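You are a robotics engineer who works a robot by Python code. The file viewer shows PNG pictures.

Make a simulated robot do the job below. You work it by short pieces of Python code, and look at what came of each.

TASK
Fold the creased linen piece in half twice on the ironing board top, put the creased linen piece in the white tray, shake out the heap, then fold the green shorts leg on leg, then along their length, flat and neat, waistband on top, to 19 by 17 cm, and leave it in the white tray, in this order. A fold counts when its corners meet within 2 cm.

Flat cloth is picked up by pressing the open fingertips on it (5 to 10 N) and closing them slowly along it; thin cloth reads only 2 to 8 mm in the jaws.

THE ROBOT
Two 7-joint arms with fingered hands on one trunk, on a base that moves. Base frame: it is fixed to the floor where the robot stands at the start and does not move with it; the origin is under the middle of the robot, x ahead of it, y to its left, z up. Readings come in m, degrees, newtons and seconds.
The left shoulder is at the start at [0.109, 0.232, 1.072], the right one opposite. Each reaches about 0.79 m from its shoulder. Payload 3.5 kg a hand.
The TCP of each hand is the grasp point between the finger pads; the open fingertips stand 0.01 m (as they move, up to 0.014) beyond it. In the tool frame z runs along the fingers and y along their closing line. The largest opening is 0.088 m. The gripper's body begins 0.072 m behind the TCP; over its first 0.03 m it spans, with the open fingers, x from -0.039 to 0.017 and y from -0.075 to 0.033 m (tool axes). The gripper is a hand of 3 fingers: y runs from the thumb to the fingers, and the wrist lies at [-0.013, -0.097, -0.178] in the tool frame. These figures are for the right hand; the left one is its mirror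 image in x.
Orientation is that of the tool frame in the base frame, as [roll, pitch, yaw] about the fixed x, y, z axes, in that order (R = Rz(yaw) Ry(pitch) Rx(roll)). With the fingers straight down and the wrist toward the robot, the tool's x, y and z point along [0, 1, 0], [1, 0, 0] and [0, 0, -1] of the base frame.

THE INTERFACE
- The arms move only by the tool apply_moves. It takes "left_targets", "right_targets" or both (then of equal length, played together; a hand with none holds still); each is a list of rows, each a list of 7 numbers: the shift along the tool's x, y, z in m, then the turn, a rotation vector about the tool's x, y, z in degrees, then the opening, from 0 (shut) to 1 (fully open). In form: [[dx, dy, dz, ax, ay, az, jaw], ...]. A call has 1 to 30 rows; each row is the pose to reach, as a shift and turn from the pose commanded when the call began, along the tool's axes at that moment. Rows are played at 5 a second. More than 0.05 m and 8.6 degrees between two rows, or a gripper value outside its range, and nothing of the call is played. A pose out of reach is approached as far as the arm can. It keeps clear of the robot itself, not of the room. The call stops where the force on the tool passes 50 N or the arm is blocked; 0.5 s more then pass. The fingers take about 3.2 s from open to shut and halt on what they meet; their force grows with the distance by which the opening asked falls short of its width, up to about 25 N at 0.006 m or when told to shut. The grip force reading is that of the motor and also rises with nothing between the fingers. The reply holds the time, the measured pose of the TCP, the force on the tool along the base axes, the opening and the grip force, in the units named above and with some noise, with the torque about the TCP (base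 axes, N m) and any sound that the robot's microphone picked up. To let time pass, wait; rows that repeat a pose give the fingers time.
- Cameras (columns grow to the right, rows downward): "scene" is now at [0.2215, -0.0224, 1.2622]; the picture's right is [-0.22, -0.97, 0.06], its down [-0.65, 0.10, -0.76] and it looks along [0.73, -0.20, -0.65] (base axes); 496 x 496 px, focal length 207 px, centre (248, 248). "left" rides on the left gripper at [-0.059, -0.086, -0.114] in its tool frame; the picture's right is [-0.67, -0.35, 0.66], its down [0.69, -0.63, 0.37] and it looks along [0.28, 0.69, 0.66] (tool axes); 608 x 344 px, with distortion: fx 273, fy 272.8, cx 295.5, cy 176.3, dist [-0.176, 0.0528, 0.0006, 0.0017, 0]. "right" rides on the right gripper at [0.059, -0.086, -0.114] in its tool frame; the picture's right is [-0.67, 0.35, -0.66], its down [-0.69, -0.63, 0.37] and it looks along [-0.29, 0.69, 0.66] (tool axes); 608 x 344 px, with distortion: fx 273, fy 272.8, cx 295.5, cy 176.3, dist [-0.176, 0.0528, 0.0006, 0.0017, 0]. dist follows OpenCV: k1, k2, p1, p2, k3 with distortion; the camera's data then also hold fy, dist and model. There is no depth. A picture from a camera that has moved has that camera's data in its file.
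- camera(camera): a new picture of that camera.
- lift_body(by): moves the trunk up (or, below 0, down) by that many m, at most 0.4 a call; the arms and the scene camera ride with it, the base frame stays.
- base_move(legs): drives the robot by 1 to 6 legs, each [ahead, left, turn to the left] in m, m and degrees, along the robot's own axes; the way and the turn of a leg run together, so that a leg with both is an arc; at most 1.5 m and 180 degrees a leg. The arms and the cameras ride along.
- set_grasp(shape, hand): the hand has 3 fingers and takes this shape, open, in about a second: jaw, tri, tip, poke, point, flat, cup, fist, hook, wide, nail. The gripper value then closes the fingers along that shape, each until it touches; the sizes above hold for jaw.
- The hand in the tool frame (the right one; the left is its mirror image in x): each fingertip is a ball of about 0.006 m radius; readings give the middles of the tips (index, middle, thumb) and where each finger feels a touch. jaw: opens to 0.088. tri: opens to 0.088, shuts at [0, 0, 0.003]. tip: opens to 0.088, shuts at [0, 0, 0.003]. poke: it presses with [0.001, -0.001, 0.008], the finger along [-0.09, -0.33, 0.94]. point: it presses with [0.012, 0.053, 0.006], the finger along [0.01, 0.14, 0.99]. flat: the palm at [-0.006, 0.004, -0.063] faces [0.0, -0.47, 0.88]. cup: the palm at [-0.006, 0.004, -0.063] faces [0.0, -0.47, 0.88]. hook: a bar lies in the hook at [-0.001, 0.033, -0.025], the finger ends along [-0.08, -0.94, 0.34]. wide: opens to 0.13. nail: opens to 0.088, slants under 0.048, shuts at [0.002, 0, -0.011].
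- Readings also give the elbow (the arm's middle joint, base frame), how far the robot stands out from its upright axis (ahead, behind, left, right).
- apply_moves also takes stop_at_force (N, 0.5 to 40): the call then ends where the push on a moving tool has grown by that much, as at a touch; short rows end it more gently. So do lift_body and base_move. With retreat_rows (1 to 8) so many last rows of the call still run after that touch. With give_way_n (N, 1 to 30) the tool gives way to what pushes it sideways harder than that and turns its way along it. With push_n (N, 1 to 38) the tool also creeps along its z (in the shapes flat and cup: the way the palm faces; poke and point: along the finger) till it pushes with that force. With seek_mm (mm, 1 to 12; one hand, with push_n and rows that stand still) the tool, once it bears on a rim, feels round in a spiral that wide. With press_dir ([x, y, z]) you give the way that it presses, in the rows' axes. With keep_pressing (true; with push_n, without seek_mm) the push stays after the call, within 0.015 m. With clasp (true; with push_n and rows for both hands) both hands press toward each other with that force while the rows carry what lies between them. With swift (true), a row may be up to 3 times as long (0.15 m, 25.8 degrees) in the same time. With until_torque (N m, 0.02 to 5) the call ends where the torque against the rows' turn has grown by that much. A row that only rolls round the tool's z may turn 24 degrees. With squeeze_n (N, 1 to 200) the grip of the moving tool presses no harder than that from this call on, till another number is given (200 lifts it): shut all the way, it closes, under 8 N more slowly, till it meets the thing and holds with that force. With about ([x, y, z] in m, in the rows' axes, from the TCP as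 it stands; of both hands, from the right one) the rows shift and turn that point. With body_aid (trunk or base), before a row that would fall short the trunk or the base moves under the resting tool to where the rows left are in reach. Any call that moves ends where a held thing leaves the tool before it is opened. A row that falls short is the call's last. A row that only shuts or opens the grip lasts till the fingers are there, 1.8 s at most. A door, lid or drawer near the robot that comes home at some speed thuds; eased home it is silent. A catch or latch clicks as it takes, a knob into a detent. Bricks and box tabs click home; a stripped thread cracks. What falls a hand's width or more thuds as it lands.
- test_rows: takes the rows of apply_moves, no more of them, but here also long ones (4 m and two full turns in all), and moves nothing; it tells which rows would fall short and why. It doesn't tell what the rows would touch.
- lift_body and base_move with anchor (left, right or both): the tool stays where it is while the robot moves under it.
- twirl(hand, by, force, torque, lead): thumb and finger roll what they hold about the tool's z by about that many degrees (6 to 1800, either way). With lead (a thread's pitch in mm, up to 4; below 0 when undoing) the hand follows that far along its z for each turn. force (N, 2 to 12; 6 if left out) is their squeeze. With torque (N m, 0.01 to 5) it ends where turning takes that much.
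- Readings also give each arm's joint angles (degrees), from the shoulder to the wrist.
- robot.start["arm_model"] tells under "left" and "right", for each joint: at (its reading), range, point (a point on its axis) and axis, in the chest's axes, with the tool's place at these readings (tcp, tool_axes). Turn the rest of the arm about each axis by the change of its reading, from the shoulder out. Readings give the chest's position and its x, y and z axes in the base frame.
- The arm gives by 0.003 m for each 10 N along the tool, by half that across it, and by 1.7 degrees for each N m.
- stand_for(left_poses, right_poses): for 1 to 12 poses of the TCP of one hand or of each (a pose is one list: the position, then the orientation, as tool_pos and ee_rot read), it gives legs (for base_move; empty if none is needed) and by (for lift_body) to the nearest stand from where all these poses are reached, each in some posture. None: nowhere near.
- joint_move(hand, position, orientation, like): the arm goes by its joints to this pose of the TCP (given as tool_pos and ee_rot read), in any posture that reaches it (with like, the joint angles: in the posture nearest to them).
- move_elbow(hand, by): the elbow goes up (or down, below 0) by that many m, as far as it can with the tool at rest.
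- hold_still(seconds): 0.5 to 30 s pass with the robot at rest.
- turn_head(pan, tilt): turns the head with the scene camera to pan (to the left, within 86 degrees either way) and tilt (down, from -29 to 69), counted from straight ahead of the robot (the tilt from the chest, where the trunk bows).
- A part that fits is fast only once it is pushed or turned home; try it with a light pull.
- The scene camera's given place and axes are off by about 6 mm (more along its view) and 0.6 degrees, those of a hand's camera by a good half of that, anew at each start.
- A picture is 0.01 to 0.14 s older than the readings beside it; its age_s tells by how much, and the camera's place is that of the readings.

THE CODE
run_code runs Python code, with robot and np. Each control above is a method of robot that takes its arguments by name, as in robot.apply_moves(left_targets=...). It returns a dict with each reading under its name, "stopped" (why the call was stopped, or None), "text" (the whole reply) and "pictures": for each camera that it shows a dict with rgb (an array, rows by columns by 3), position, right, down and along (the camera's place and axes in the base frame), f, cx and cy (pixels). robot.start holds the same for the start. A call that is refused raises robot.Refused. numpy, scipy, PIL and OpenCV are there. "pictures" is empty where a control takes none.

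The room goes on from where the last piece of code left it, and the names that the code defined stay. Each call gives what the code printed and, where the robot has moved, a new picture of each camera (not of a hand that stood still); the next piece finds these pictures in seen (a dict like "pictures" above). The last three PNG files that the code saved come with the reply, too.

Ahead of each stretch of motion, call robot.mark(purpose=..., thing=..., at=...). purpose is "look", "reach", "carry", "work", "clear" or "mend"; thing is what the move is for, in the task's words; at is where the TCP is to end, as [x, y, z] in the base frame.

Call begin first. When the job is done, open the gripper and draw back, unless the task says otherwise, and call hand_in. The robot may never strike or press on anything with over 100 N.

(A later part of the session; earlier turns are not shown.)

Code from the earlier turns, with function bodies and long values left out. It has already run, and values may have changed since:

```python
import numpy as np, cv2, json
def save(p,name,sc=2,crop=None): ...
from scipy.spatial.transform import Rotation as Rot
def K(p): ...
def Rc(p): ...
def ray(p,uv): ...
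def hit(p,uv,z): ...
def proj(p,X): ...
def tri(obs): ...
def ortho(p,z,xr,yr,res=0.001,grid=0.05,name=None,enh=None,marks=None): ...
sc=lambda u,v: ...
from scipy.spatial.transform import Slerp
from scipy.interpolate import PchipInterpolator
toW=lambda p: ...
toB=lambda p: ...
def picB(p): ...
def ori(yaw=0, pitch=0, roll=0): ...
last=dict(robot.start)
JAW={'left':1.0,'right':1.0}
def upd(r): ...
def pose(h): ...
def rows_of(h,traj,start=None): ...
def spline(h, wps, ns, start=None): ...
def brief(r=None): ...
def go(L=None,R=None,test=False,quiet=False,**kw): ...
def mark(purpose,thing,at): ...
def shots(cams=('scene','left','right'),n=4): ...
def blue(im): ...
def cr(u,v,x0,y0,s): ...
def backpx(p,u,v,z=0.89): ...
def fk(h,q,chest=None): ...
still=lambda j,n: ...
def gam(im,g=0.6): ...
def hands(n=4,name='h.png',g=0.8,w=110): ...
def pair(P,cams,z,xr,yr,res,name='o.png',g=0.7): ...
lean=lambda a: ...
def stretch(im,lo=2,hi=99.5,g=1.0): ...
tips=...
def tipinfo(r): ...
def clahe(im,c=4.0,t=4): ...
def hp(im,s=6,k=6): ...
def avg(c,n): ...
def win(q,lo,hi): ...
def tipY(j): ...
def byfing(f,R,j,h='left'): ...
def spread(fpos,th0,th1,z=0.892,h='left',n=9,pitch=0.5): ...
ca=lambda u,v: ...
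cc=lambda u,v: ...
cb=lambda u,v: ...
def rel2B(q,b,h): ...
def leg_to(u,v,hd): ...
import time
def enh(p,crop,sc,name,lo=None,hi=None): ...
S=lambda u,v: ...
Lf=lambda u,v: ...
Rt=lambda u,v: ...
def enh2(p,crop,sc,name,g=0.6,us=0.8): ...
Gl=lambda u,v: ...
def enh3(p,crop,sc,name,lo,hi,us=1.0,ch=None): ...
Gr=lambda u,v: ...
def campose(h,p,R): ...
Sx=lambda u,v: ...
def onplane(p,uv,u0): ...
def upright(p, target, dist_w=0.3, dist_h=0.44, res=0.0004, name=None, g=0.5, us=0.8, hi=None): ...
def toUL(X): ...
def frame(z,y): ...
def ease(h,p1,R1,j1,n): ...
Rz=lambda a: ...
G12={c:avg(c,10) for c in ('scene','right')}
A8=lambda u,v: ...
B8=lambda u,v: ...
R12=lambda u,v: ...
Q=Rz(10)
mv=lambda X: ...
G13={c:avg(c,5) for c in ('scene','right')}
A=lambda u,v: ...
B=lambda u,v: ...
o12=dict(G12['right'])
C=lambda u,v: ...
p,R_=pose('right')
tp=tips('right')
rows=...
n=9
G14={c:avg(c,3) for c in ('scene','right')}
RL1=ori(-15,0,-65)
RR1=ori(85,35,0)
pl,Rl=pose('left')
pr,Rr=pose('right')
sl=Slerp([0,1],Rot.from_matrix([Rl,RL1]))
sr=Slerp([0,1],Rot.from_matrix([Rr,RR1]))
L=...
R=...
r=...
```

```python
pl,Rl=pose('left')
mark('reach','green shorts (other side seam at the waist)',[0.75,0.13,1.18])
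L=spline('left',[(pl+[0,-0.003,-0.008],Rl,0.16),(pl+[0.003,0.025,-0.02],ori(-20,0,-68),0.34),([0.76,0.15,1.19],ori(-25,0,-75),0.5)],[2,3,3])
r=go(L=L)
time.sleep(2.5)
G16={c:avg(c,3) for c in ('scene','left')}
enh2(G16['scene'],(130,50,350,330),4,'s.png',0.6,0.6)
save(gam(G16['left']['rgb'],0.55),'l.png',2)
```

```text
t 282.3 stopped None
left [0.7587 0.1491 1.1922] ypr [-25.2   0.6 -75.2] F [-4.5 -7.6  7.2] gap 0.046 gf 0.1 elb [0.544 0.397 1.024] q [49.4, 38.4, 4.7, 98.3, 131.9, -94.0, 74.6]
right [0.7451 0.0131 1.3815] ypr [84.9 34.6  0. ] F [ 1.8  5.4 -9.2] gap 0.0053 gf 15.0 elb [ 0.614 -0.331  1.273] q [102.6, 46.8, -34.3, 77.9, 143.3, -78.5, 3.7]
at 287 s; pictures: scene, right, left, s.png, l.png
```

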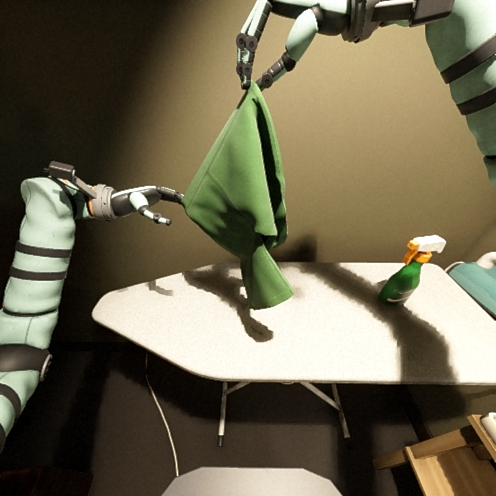

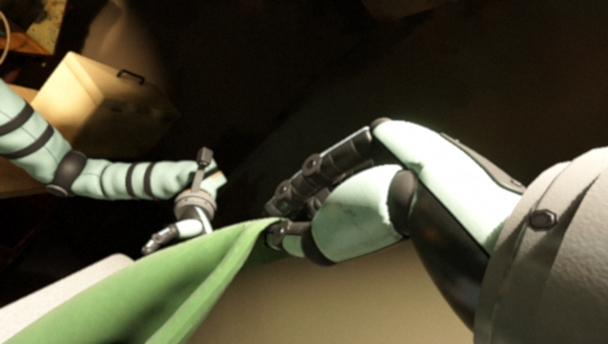

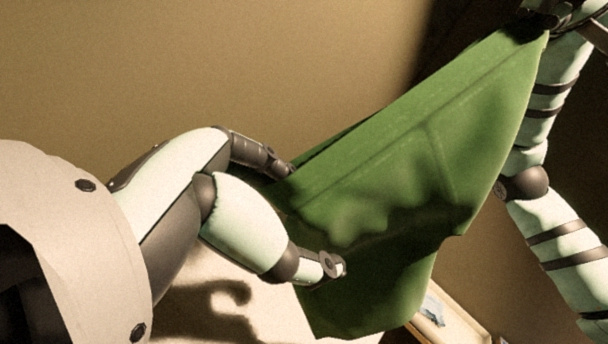

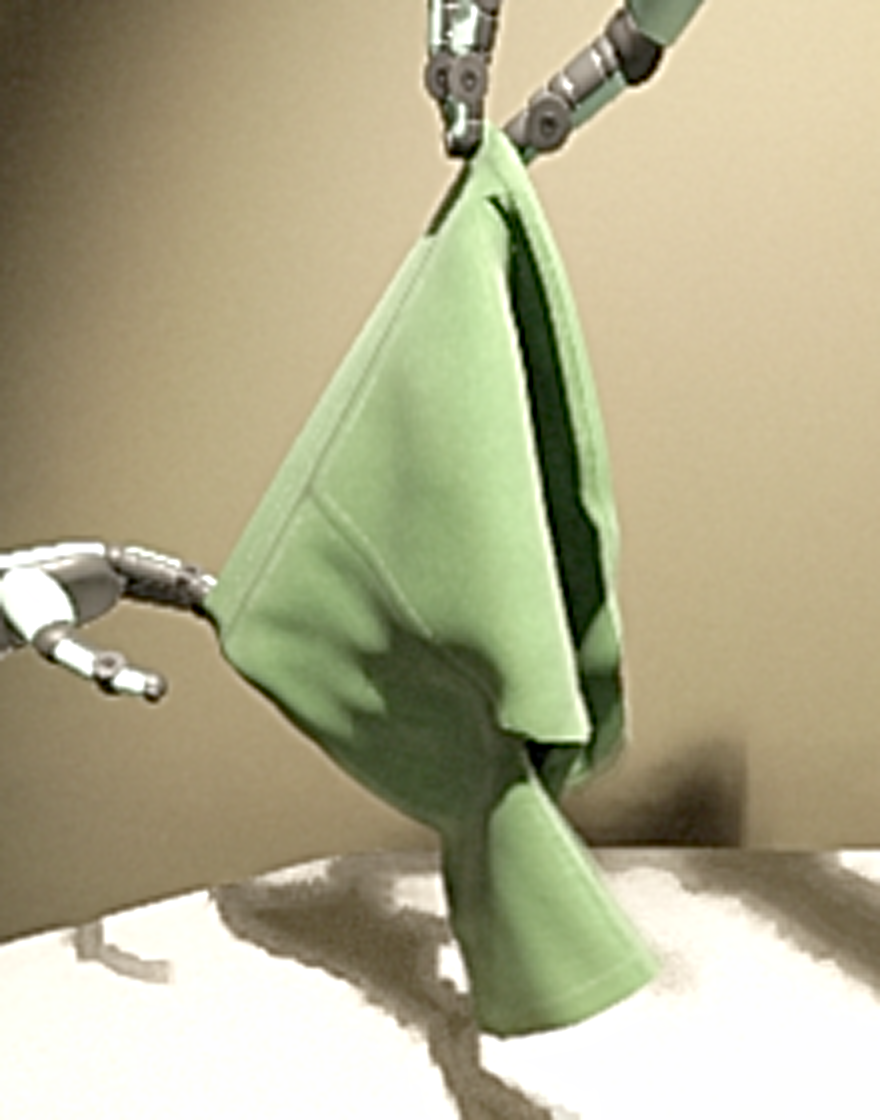

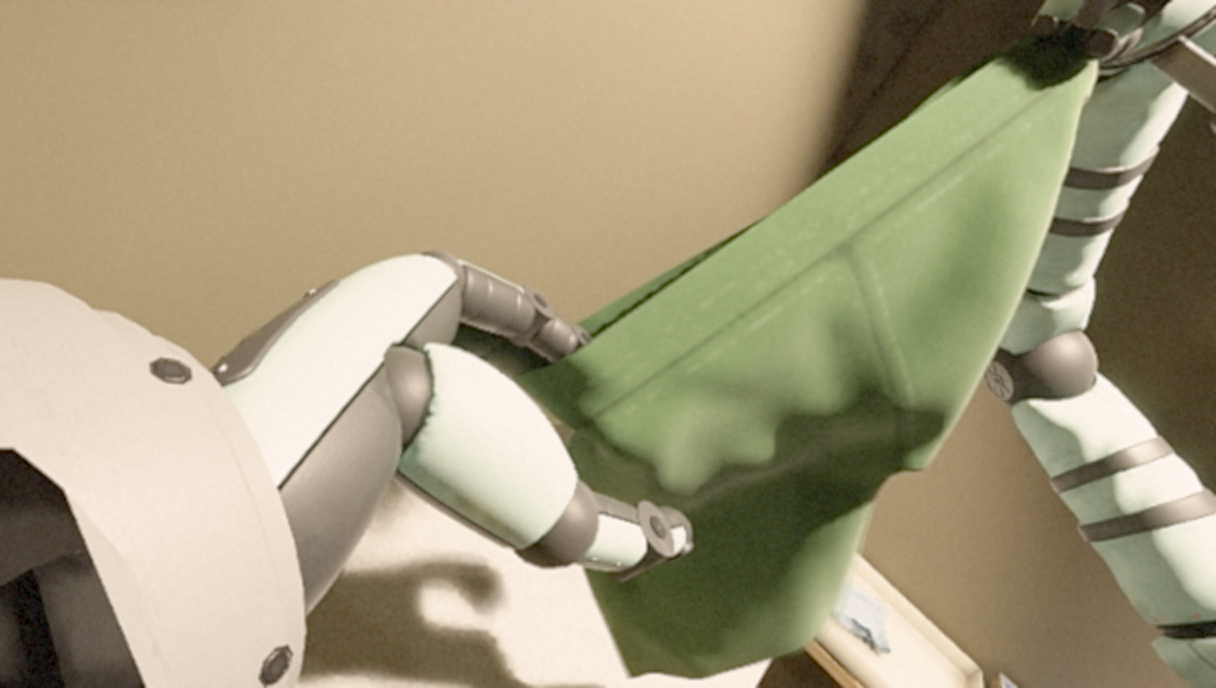

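```python
G16={c:avg(c,6) for c in ('scene','left','right')}
enh2(G16['left'],(215,130,375,290),7,'l.png',0.4,1.2)
enh2(G16['scene'],(150,160,240,250),11,'s.png',0.6,0.8)
r=robot.camera(camera='left'); print(last['left_fingertips'],np.round(tips('left'),4))
tp=np.array(tips('left')); print((proj(G16['left'],tp)-[215,130])*7, (proj(G16['scene'],tp)+[4,-2]-[150,160])*11)
```

```text
[[-0.007, 0.0325, 0.0039], [0.007, 0.0309, 0.0034], [0.0001, -0.0283, 0.0034]] [[0.7857 0.1303 1.1983]
 [0.7861 0.1346 1.1849]
 [0.7317 0.1582 1.1909]]
[[570.87064837 365.08926399]
 [472.78812715 476.57202004]
 [798.44058078 972.1412684 ]] [[428.8841573  465.84711199]
 [419.88321267 532.73419646]
 [178.80111467 664.02999783]]
at 289 s; pictures: l.png, s.png
```

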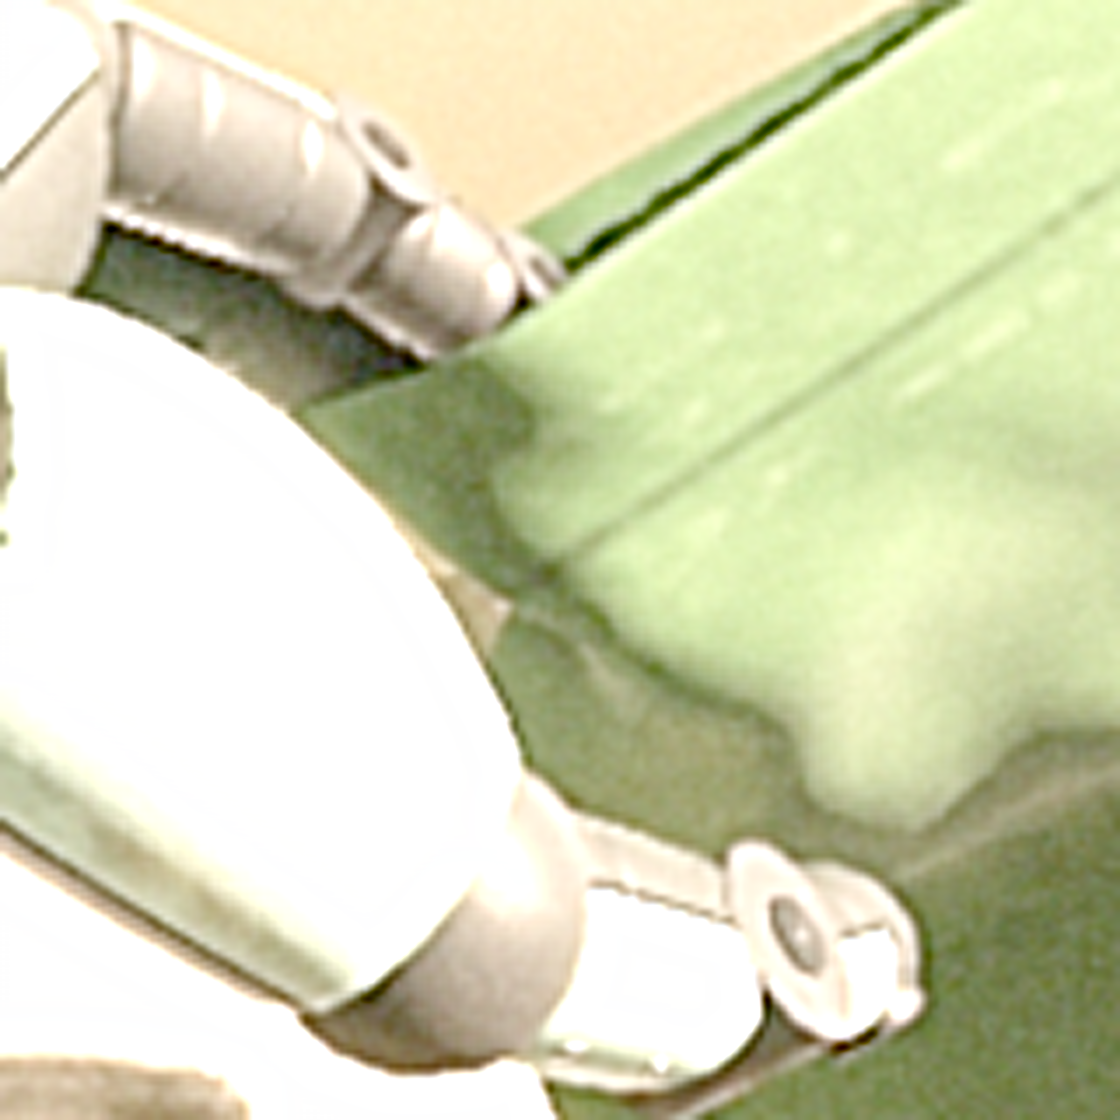

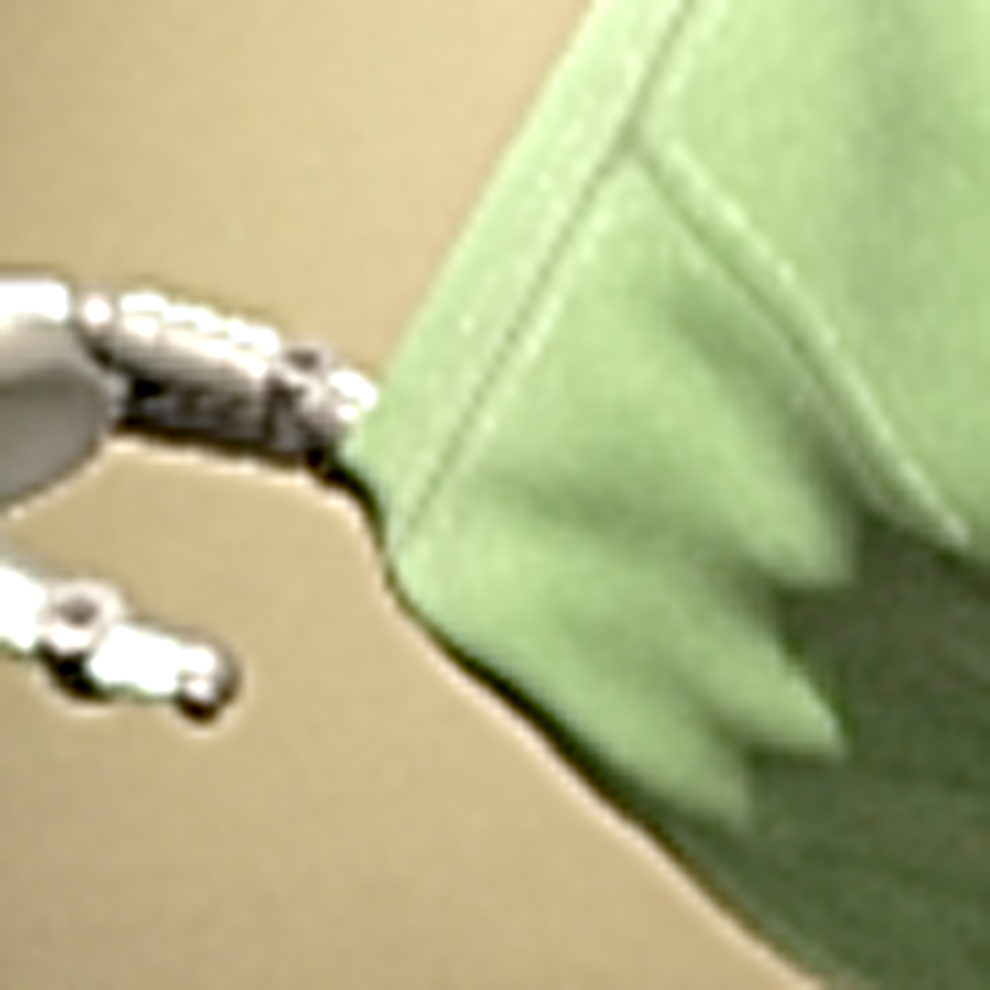

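```python
mark('reach','green shorts (other side seam at the waist)',tips('left')[0])
pl,Rl=pose('left'); pr,Rr=pose('right')
d=pr-tips('left')[1]; d/=np.linalg.norm(d); dt=Rl.T@d; print(dt)
n=8; rows=[]
for i in range(1,n+1):
    s=i/n; v=np.array([0,0.0215*s,0.002*s])+dt*0.004*min(1,2*s)
    rows.append([*v,0,0,0,0.5*(1-s)])
rows.append(rows[-1]); rows.append([*(np.array(rows[-1][:3])+dt*0.004),0,0,0,0])
r=upd(robot.apply_moves(left_targets=rows,squeeze_n=15)); JAW['left']=0; brief(r); tipinfo(r)
G17={c:avg(c,2) for c in ('scene','left')}
enh2(G17['left'],(215,130,375,290),6,'l.png',0.4,1.0)
enh2(G17['scene'],(130,50,350,330),4,'s.png',0.6,0.6)
```

```text
[-0.94779196  0.07096402  0.31089308]
t 291.3 stopped None
left [0.7762 0.1349 1.1963] ypr [-24.7   0.1 -75.1] F [-1.7 -3.5  0.7] gap 0.0 gf 15.2 elb [0.558 0.387 1.033] q [52.8, 37.2, 2.4, 94.7, 129.7, -93.2, 74.0]
right [0.744  0.0118 1.3843] ypr [84.9 34.8 -0.1] F [ 1.7  2.1 -2.9] gap 0.0 gf 15.1 elb [ 0.613 -0.332  1.274] q [102.8, 46.9, -34.2, 77.8, 143.5, -78.6, 3.8]
{'left_fingertips': [[-0.0055, 0.0019, 0.0037], [0.0089, 0.0008, 0.0049], [-0.0002, -0.0099, 0.002]], 'right_fingertips': [[0.0088, 0.0033, 0.0027], [-0.0096, 0.0055, 0.0034], [-0.0005, -0.0065, 0.0033]]}
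at 293 s; pictures: scene, right, left, l.png, s.png
```

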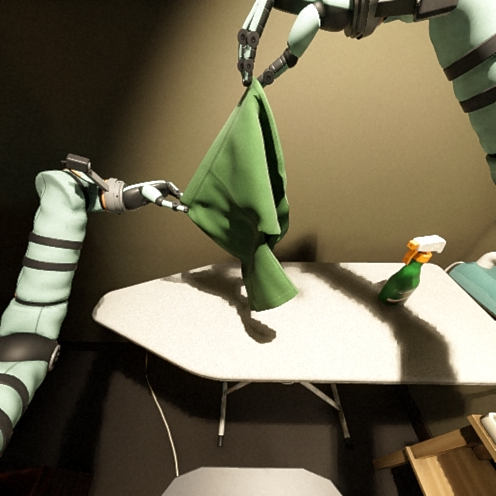

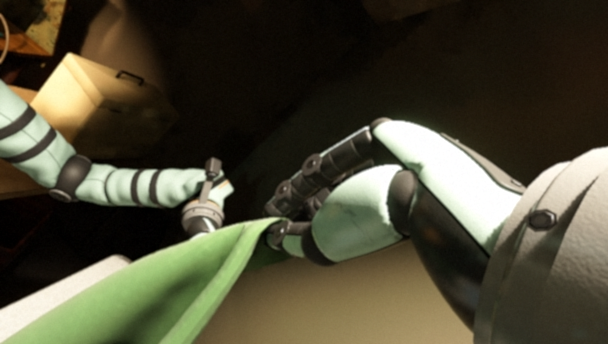

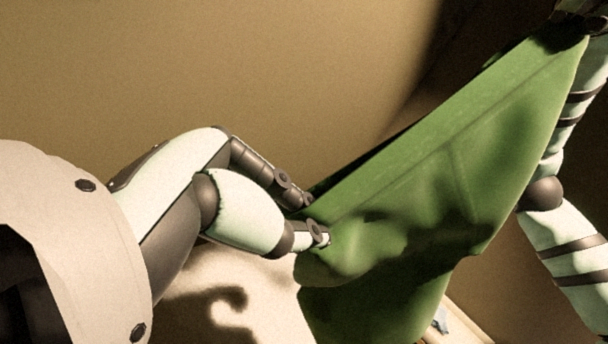

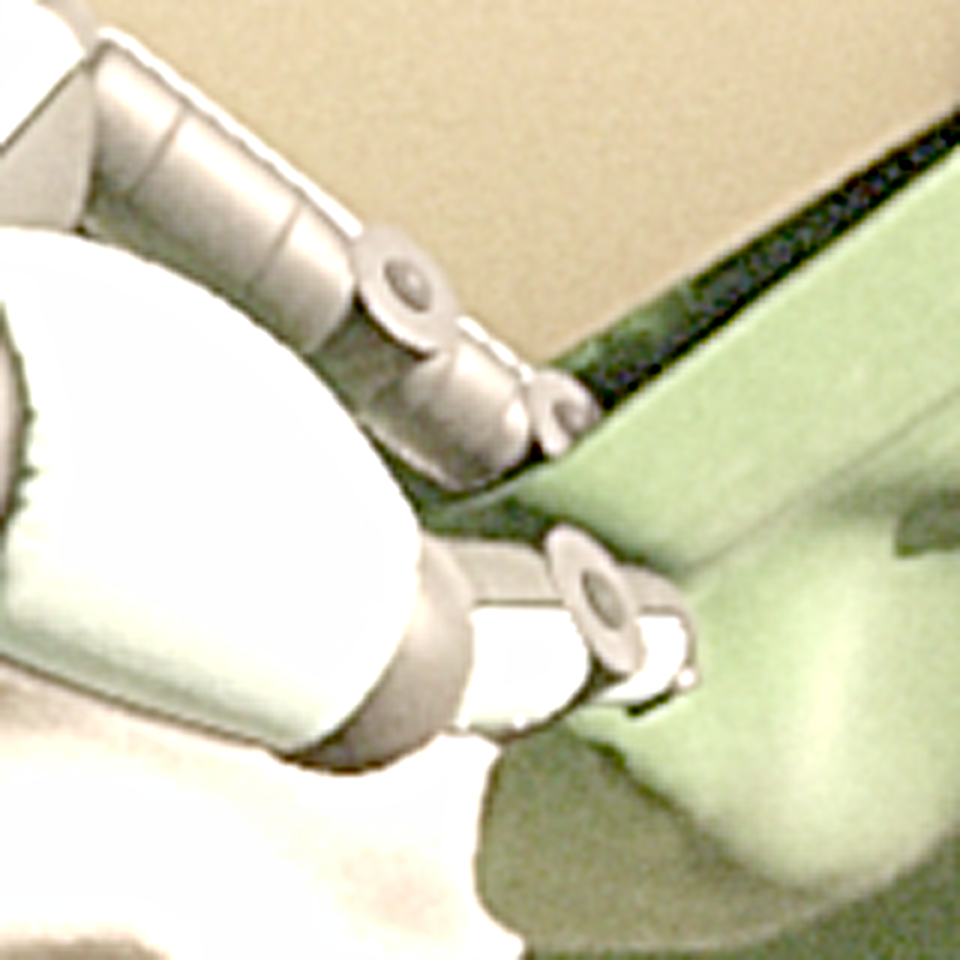

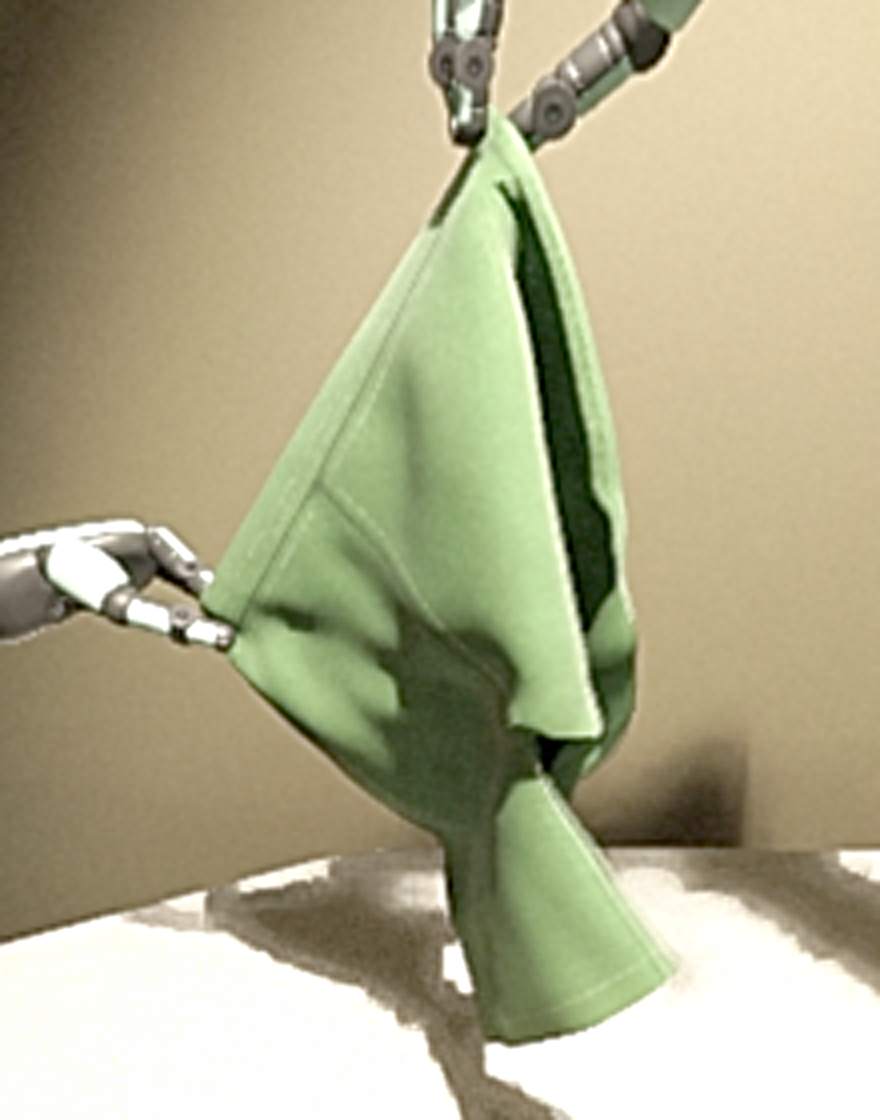

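```python
G17['right']=avg('right',4)
enh2(G17['right'],(220,170,360,300),7,'r.png',0.5,1.0)
enh2(G16['right'],(220,170,360,300),7,'r0.png',0.5,1.0)
print(np.linalg.norm(pose('left')[0]-pose('right')[0]))
```

```text
0.22700352420171818
at 293 s; pictures: r.png, r0.png
```

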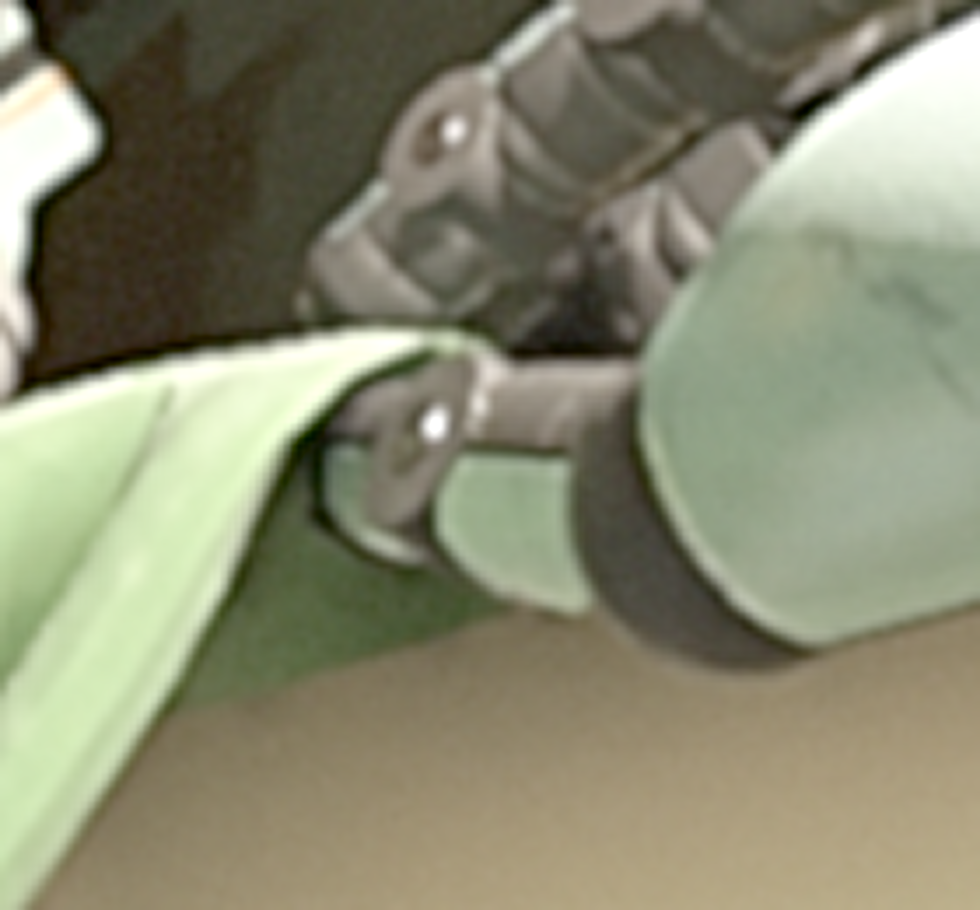

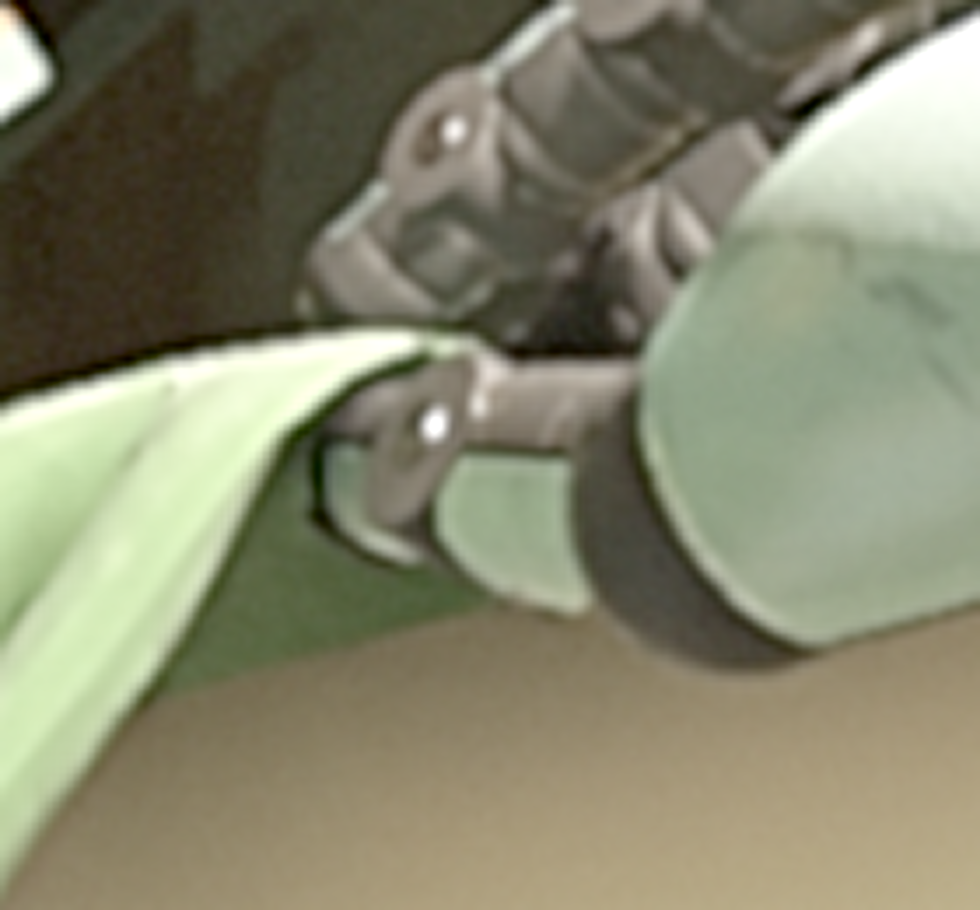

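```python
phi=-25; c0=np.array([0.75,0.04,1.36]); wv=Rz(phi)@np.array([0,1,0]); hd=0.109
RL1=ori(-30,10,-15); RR1=ori(80,45,-20)
pl,Rl=pose('left'); pr,Rr=pose('right')
n=11; m0=(pl+pr)/2; d0=(pl-pr); l0=np.linalg.norm(d0)/2; d0/=np.linalg.norm(d0)
sl=Slerp([0,1],Rot.from_matrix([Rl,RL1])); sr=Slerp([0,1],Rot.from_matrix([Rr,RR1]))
L=[];R=[]
for i in range(1,n+1):
    s=0.5-0.5*np.cos(np.pi*i/n); s2=0.5*s+0.5*i/n
    m=m0+(c0-m0)*s; d=d0*(1-s)+wv*s; d/=np.linalg.norm(d); l=l0+(hd-l0)*min(1,i/3)
    L.append((m+d*l,sl(s2).as_matrix(),0)); R.append((m-d*l,sr(s2).as_matrix(),0))
r=go(L=L,R=R,test=True)
if 'every row' in r['text']:
    mark('work','green shorts (spread by the waistband)',L[-1][0])
    r=go(L=L,R=R); tipinfo(r)
    G18={c:avg(c,2) for c in ('scene',)}
    enh2(G18['scene'],(110,50,350,330),4,'s.png',0.6,0.6)
```

```text
every row is in reach
left fingertips at the last pose, as now bent (base frame): [[0.742, 0.314, 1.358], [0.746, 0.325, 1.353], [0.734, 0.322, 1.355]]
right fingertips at the last pose, as now bent (base frame): [[0.692, 0.112, 1.36], [0.709, 0.11, 1.366], [0.701, 0.103, 1.355]]
t 295.7 stopped None
left [0.7969 0.1381 1.3599] ypr [-30.2   9.7 -14.9] F [ 0.2  0.1 -1.3] gap 0.0 gf 15.0 elb [0.602 0.354 1.268] q [100.6, 47.4, -18.7, 75.4, 125.7, -124.5, 67.2]
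right [ 0.7036 -0.0603  1.3612] ypr [ 80.2  45.1 -19.7] F [ 1.6  0.  -1.7] gap 0.0 gf 14.5 elb [ 0.543 -0.45   1.238] q [85.9, 70.8, -26.0, 114.9, 115.7, -50.3, 13.7]
{'left_fingertips': [[-0.0057, 0.0009, 0.0034], [0.006, 0.0014, 0.0049], [-0.0013, -0.0092, 0.003]], 'right_fingertips': [[0.0086, 0.0029, 0.0025], [-0.0096, 0.0055, 0.0034], [-0.0005, -0.0065, 0.0033]]}
at 297 s; pictures: scene, right, left, s.png
```

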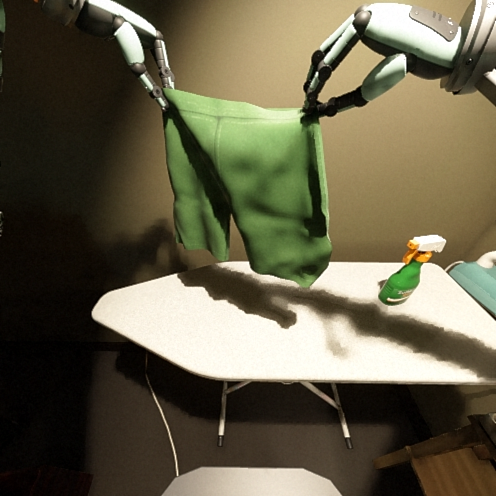

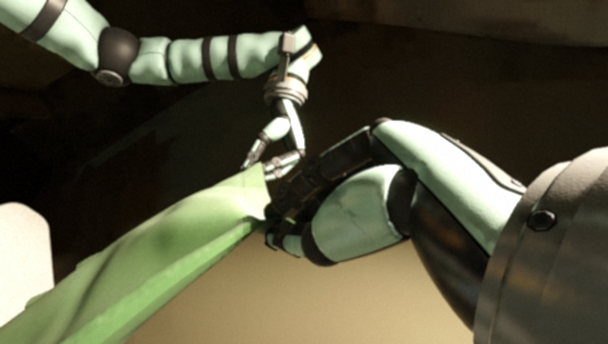

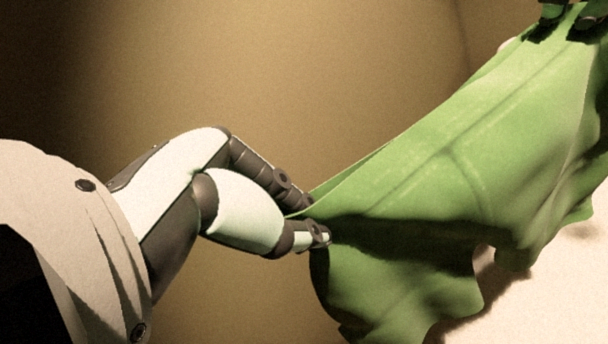

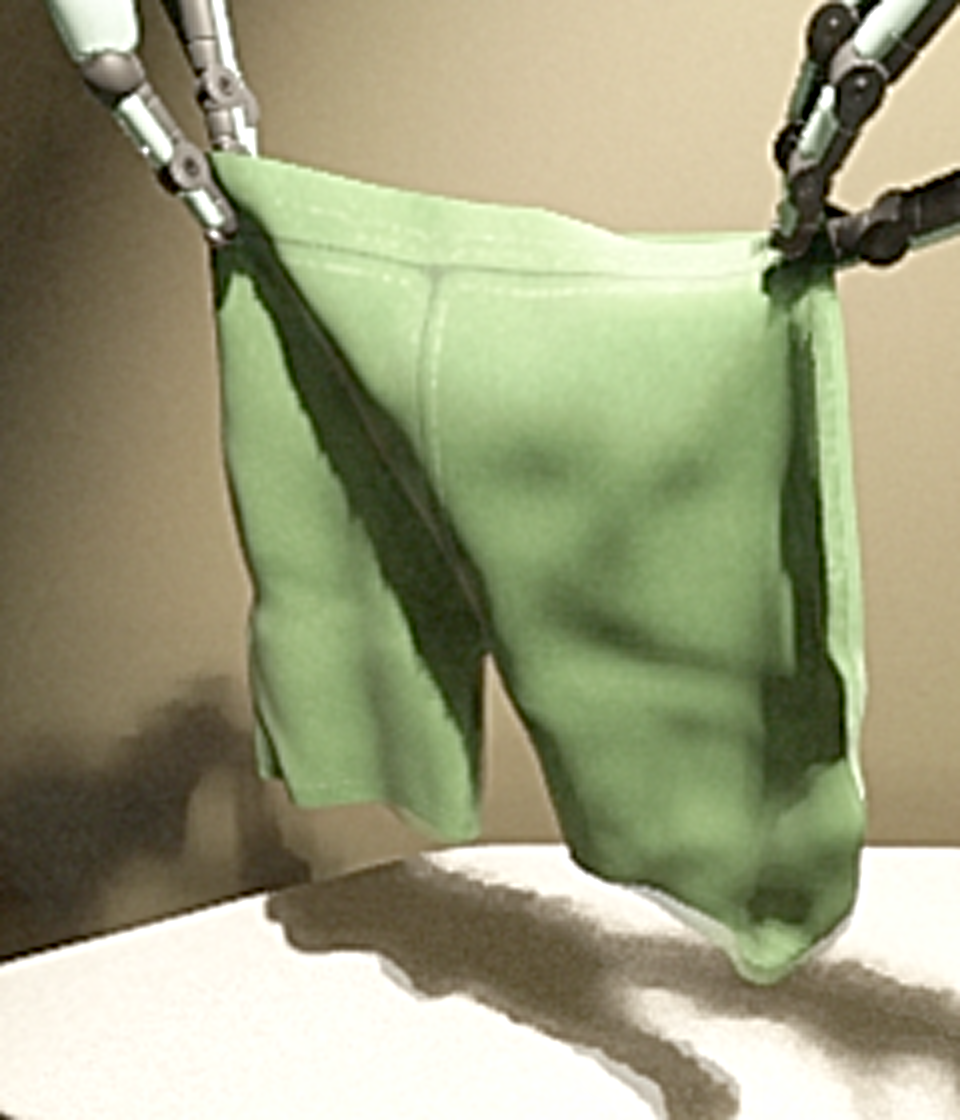

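```python
nv=Rz(phi)@np.array([1,0,0]); ez=np.array([0,0,1.])
pat=[(-0.07,0.0),(0.0,0.045),(-0.06,-0.065),(-0.09,-0.01),(0.0,0.045),(-0.06,-0.065),(-0.09,-0.01),(0.0,0.045),(-0.05,-0.065),(-0.04,-0.055),(-0.03,-0.04),(-0.03,-0.04)]
pl,Rl=pose('left'); pr,Rr=pose('right')
L=[(pl+a*nv+b_*ez-0.002*wv,Rl,0) for a,b_ in pat]; R=[(pr+a*nv+b_*ez+0.002*wv,Rr,0) for a,b_ in pat]
r=go(L=L,R=R,test=True)
if 'every row' in r['text']:
    mark('work','green shorts (shake out)',L[-1][0])
    r=go(L=L,R=R,swift=True); tipinfo(r)
    time.sleep(1.5)
    G19={c:avg(c,2) for c in ('scene',)}
    enh2(G19['scene'],(110,80,360,360),4,'s.png',0.6,0.6)
```

```text
every row is in reach
left fingertips at the last pose, as now bent (base frame): [[0.712, 0.318, 1.318], [0.716, 0.329, 1.313], [0.704, 0.326, 1.315]]
right fingertips at the last pose, as now bent (base frame): [[0.663, 0.119, 1.32], [0.68, 0.118, 1.326], [0.672, 0.111, 1.315]]
t 303.8 stopped None
left [0.769  0.1497 1.3191] ypr [-29.9   9.9 -14.8] F [-0.9  1.1 -1.8] gap 0.0 gf 15.1 elb [0.592 0.392 1.232] q [90.7, 52.7, -16.4, 91.0, 127.2, -121.1, 71.7]
right [ 0.6781 -0.0456  1.3209] ypr [ 79.9  44.9 -19.8] F [ 1.   0.1 -2.3] gap 0.0 gf 14.7 elb [ 0.532 -0.463  1.229] q [81.4, 73.3, -26.9, 125.9, 104.0, -44.1, 22.9]
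{'left_fingertips': [[-0.0057, 0.0009, 0.0034], [0.006, 0.0014, 0.0049], [-0.0013, -0.0081, 0.0038]], 'right_fingertips': [[0.0086, 0.0029, 0.0025], [-0.0096, 0.0055, 0.0034], [-0.0008, -0.007, 0.0017]]}
at 306 s; pictures: scene, right, left, s.png
```

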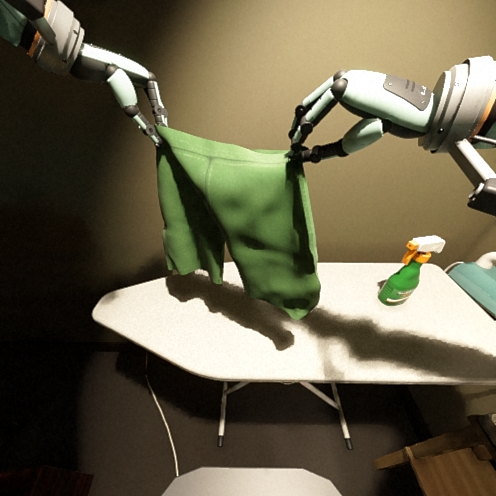

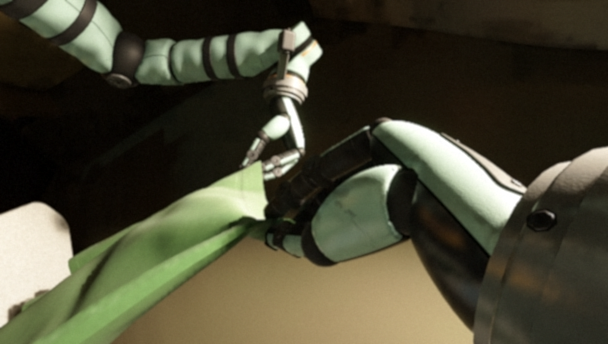

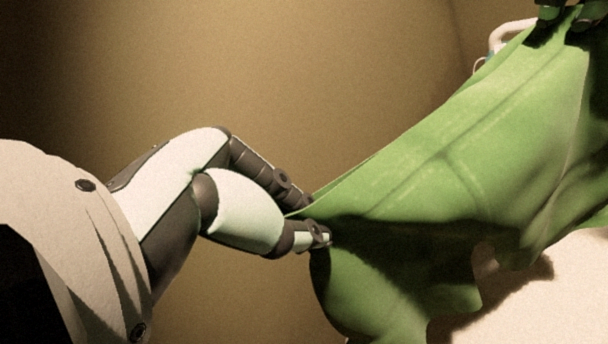

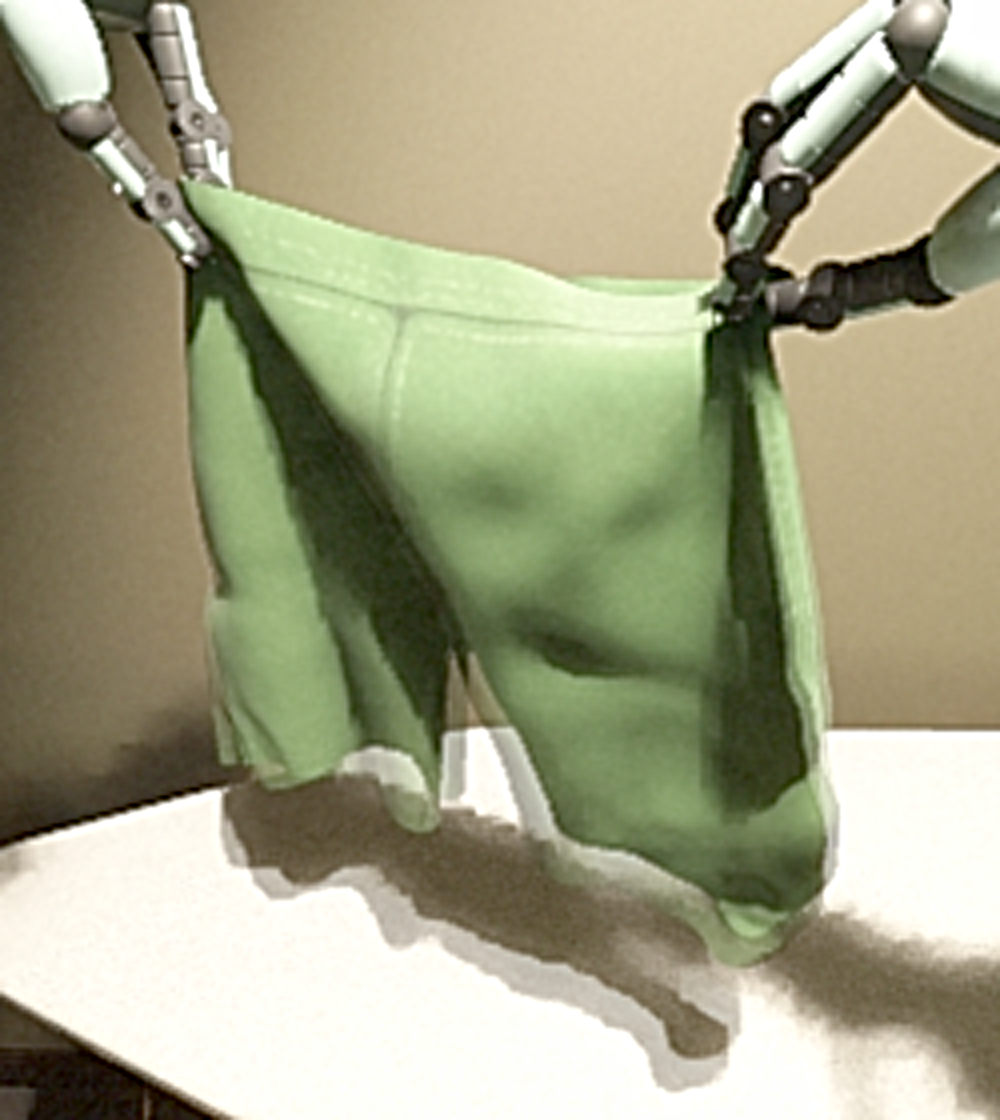

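```python
time.sleep(2.5)
G19={c:avg(c,8) for c in ('scene','left')}
enh2(G19['scene'],(110,80,360,360),4,'s.png',0.6,0.6)
enh2(G19['left'],(280,100,608,344),4,'l.png',0.55,0.6)
pl,Rl=pose('left'); pr,Rr=pose('right'); mid=(pl+pr)/2
def onpl(p,uv,o0,nn):
    d=ray(p,uv); o=np.array(p['position']); return o+d*((o0-o)@nn)/(d@nn)
for nm,uv in (('wl',(185,180)),('wr',(735,280)),('junc',(402,315)),('crotch',(460,650)),('r inner',(560,840)),('r low',(745,965)),('r outer',(830,880)),('l inner',(425,830)),('l outer',(225,765))):
    X=onpl(G19['scene'],np.array(cr(*uv,110,80,4))-[4,-2],mid,nv); print(nm,X.round(3),'along',round((X-mid)@wv,3))
```

```text
wl [0.769 0.149 1.333] along 0.107
wr [ 0.68  -0.041  1.321] along -0.103
junc [0.731 0.067 1.297] along 0.017
crotch [0.726 0.058 1.148] along 0.007
r inner [0.705 0.012 1.038] along -0.044
r low [ 0.66  -0.085  0.995] along -0.151
r outer [ 0.649 -0.109  1.082] along -0.178
l inner [0.743 0.093 1.   ] along 0.045
l outer [0.811 0.24  0.983] along 0.208
at 309 s; pictures: s.png, l.png
```

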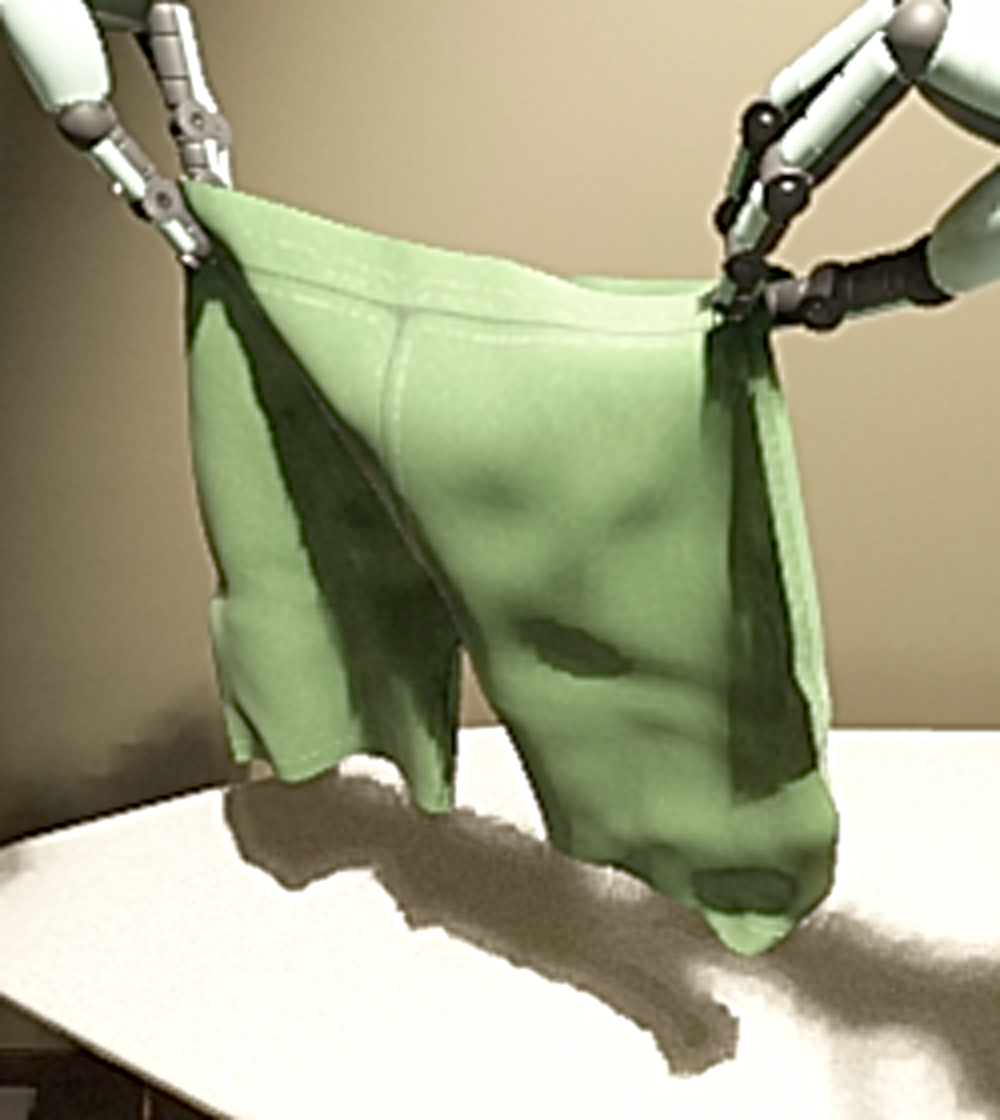

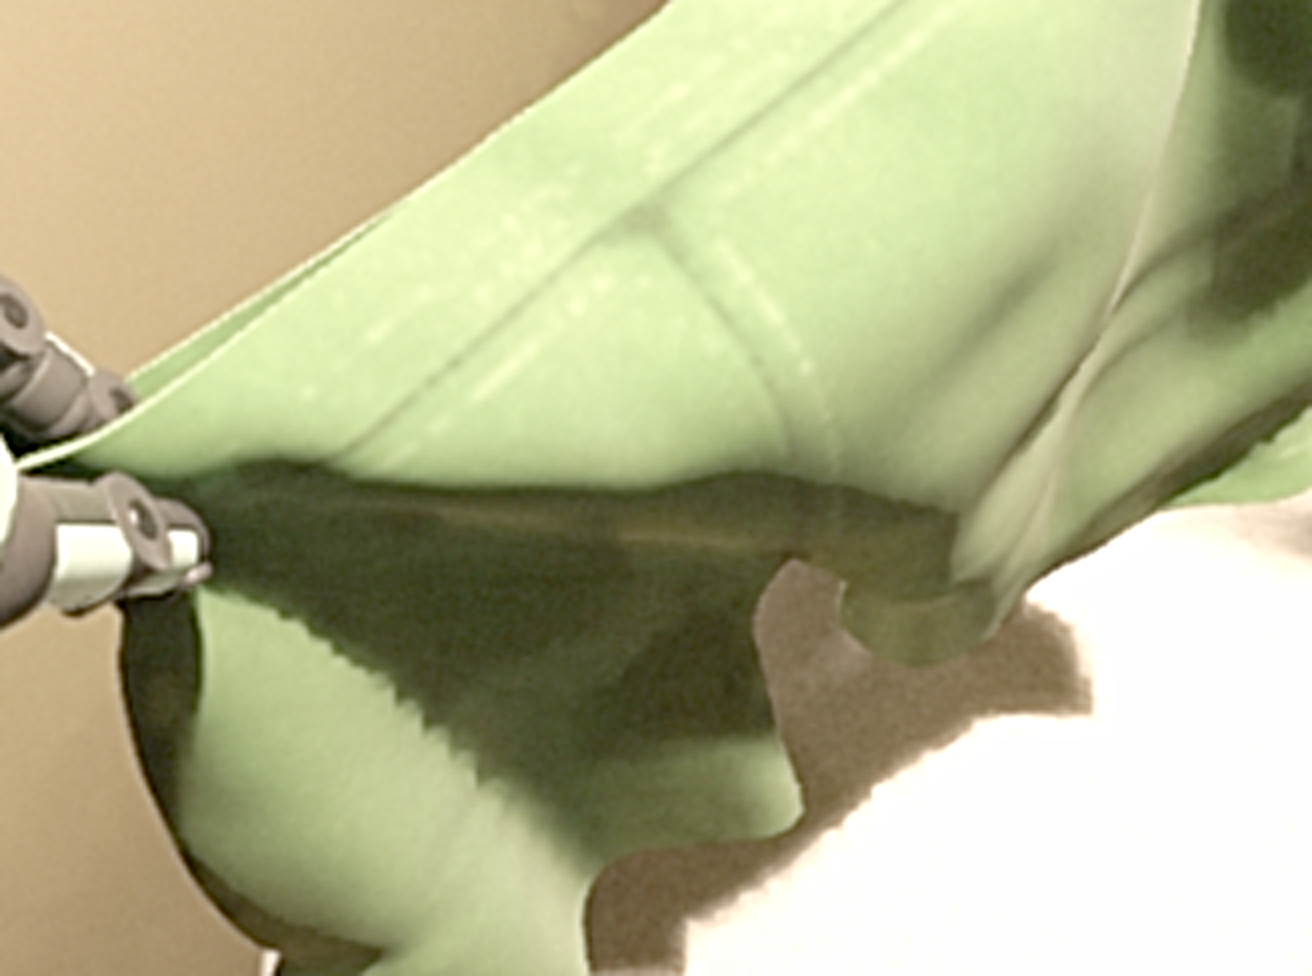

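```python
def pair_traj(wps,ns,hd0=None):
    # wps: [(mid, phi, half distance, RL, RR)]
    pl,Rl=pose('left'); pr,Rr=pose('right'); d=pl-pr
    ph0=np.degrees(np.arctan2(-d[0],d[1])); t=np.r_[0,np.cumsum(ns)]; tt=np.arange(1,t[-1]+1)
    P=np.array([np.r_[(pl+pr)/2,ph0,np.linalg.norm(d[:2])/2,d[2]/2]]+[np.r_[w[0],w[1],w[2],0] for w in wps])
    Pi=PchipInterpolator(t,P)(tt) if len(t)>2 else P[0]+np.outer(0.5-0.5*np.cos(np.pi*tt/t[-1]),P[1]-P[0])
    A=Slerp(t,Rot.from_matrix([Rl]+[w[3] for w in wps]))(tt).as_matrix(); B=Slerp(t,Rot.from_matrix([Rr]+[w[4] for w in wps]))(tt).as_matrix()
    L=[];R=[]
    for q,a,b_ in zip(Pi,A,B):
        w=Rz(q[3])@np.array([0,q[4],0])+[0,0,q[5]]; L.append((q[:3]+w,a,0)); R.append((q[:3]-w,b_,0))
    return L,R
L,R=pair_traj([([0.783,0.25,1.28],-90,0.109,ori(-75,5,25),ori(30,35,-25))],[13])
r=go(L=L,R=R,test=True)
print(max(np.linalg.norm(a[0]-b_[0]) for a,b_ in zip(R[:-1],R[1:])))
```

```text
right hand would fall short: row 12, 13 (row 12: the arm would meet the robot's body; short by 0.013 m and 4.0 degrees; no clear posture reaches the last pose from here; it does with the base 0.0 m ahead and 0.1 to the left; it does with the tool turned by [9.0, 8.0, 9.0] degrees about the base axes; with body_aid the robot looks for a place from which the rows are in reach)
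left fingertips at the last pose, as now bent (base frame): [[0.806, 0.448, 1.275], [0.816, 0.454, 1.278], [0.806, 0.459, 1.275]]
right fingertips at the last pose, as now bent (base frame): [[0.597, 0.409, 1.277], [0.606, 0.395, 1.285], [0.594, 0.395, 1.275]]
0.03660862105598697
at 309 s; pictures: scene
```

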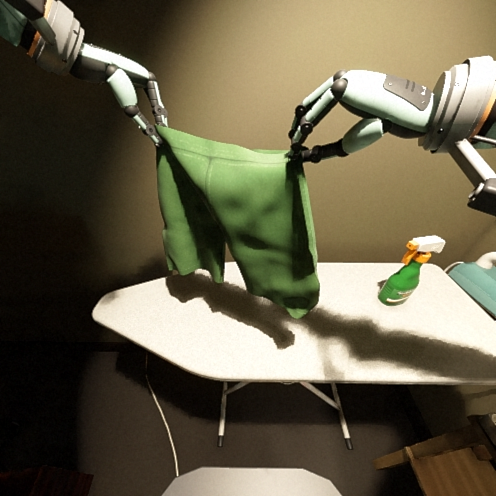

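```python
for v0,RR_ in ((0.25,ori(50,25,-15)),(0.23,ori(45,30,-15)),(0.22,ori(55,30,-20))):
    L,R=pair_traj([([0.783,v0,1.28],-90,0.109,ori(-75,5,25),RR_),([0.783,v0-0.05,1.18],-90,0.109,ori(-75,5,25),RR_),([0.783,-0.05,0.93],-90,0.109,ori(-75,0,20),ori(25,20,0))],[13,4,11])
    r=robot.test_rows(left_targets=rows_of('left',L),right_targets=rows_of('right',R)); print(v0,r['text'][:330].split('left fingertips')[0])
```

```text
0.25 every row is in reach

0.23 every row is in reach

0.22 every row is in reach
at 309 s; pictures: scene
```

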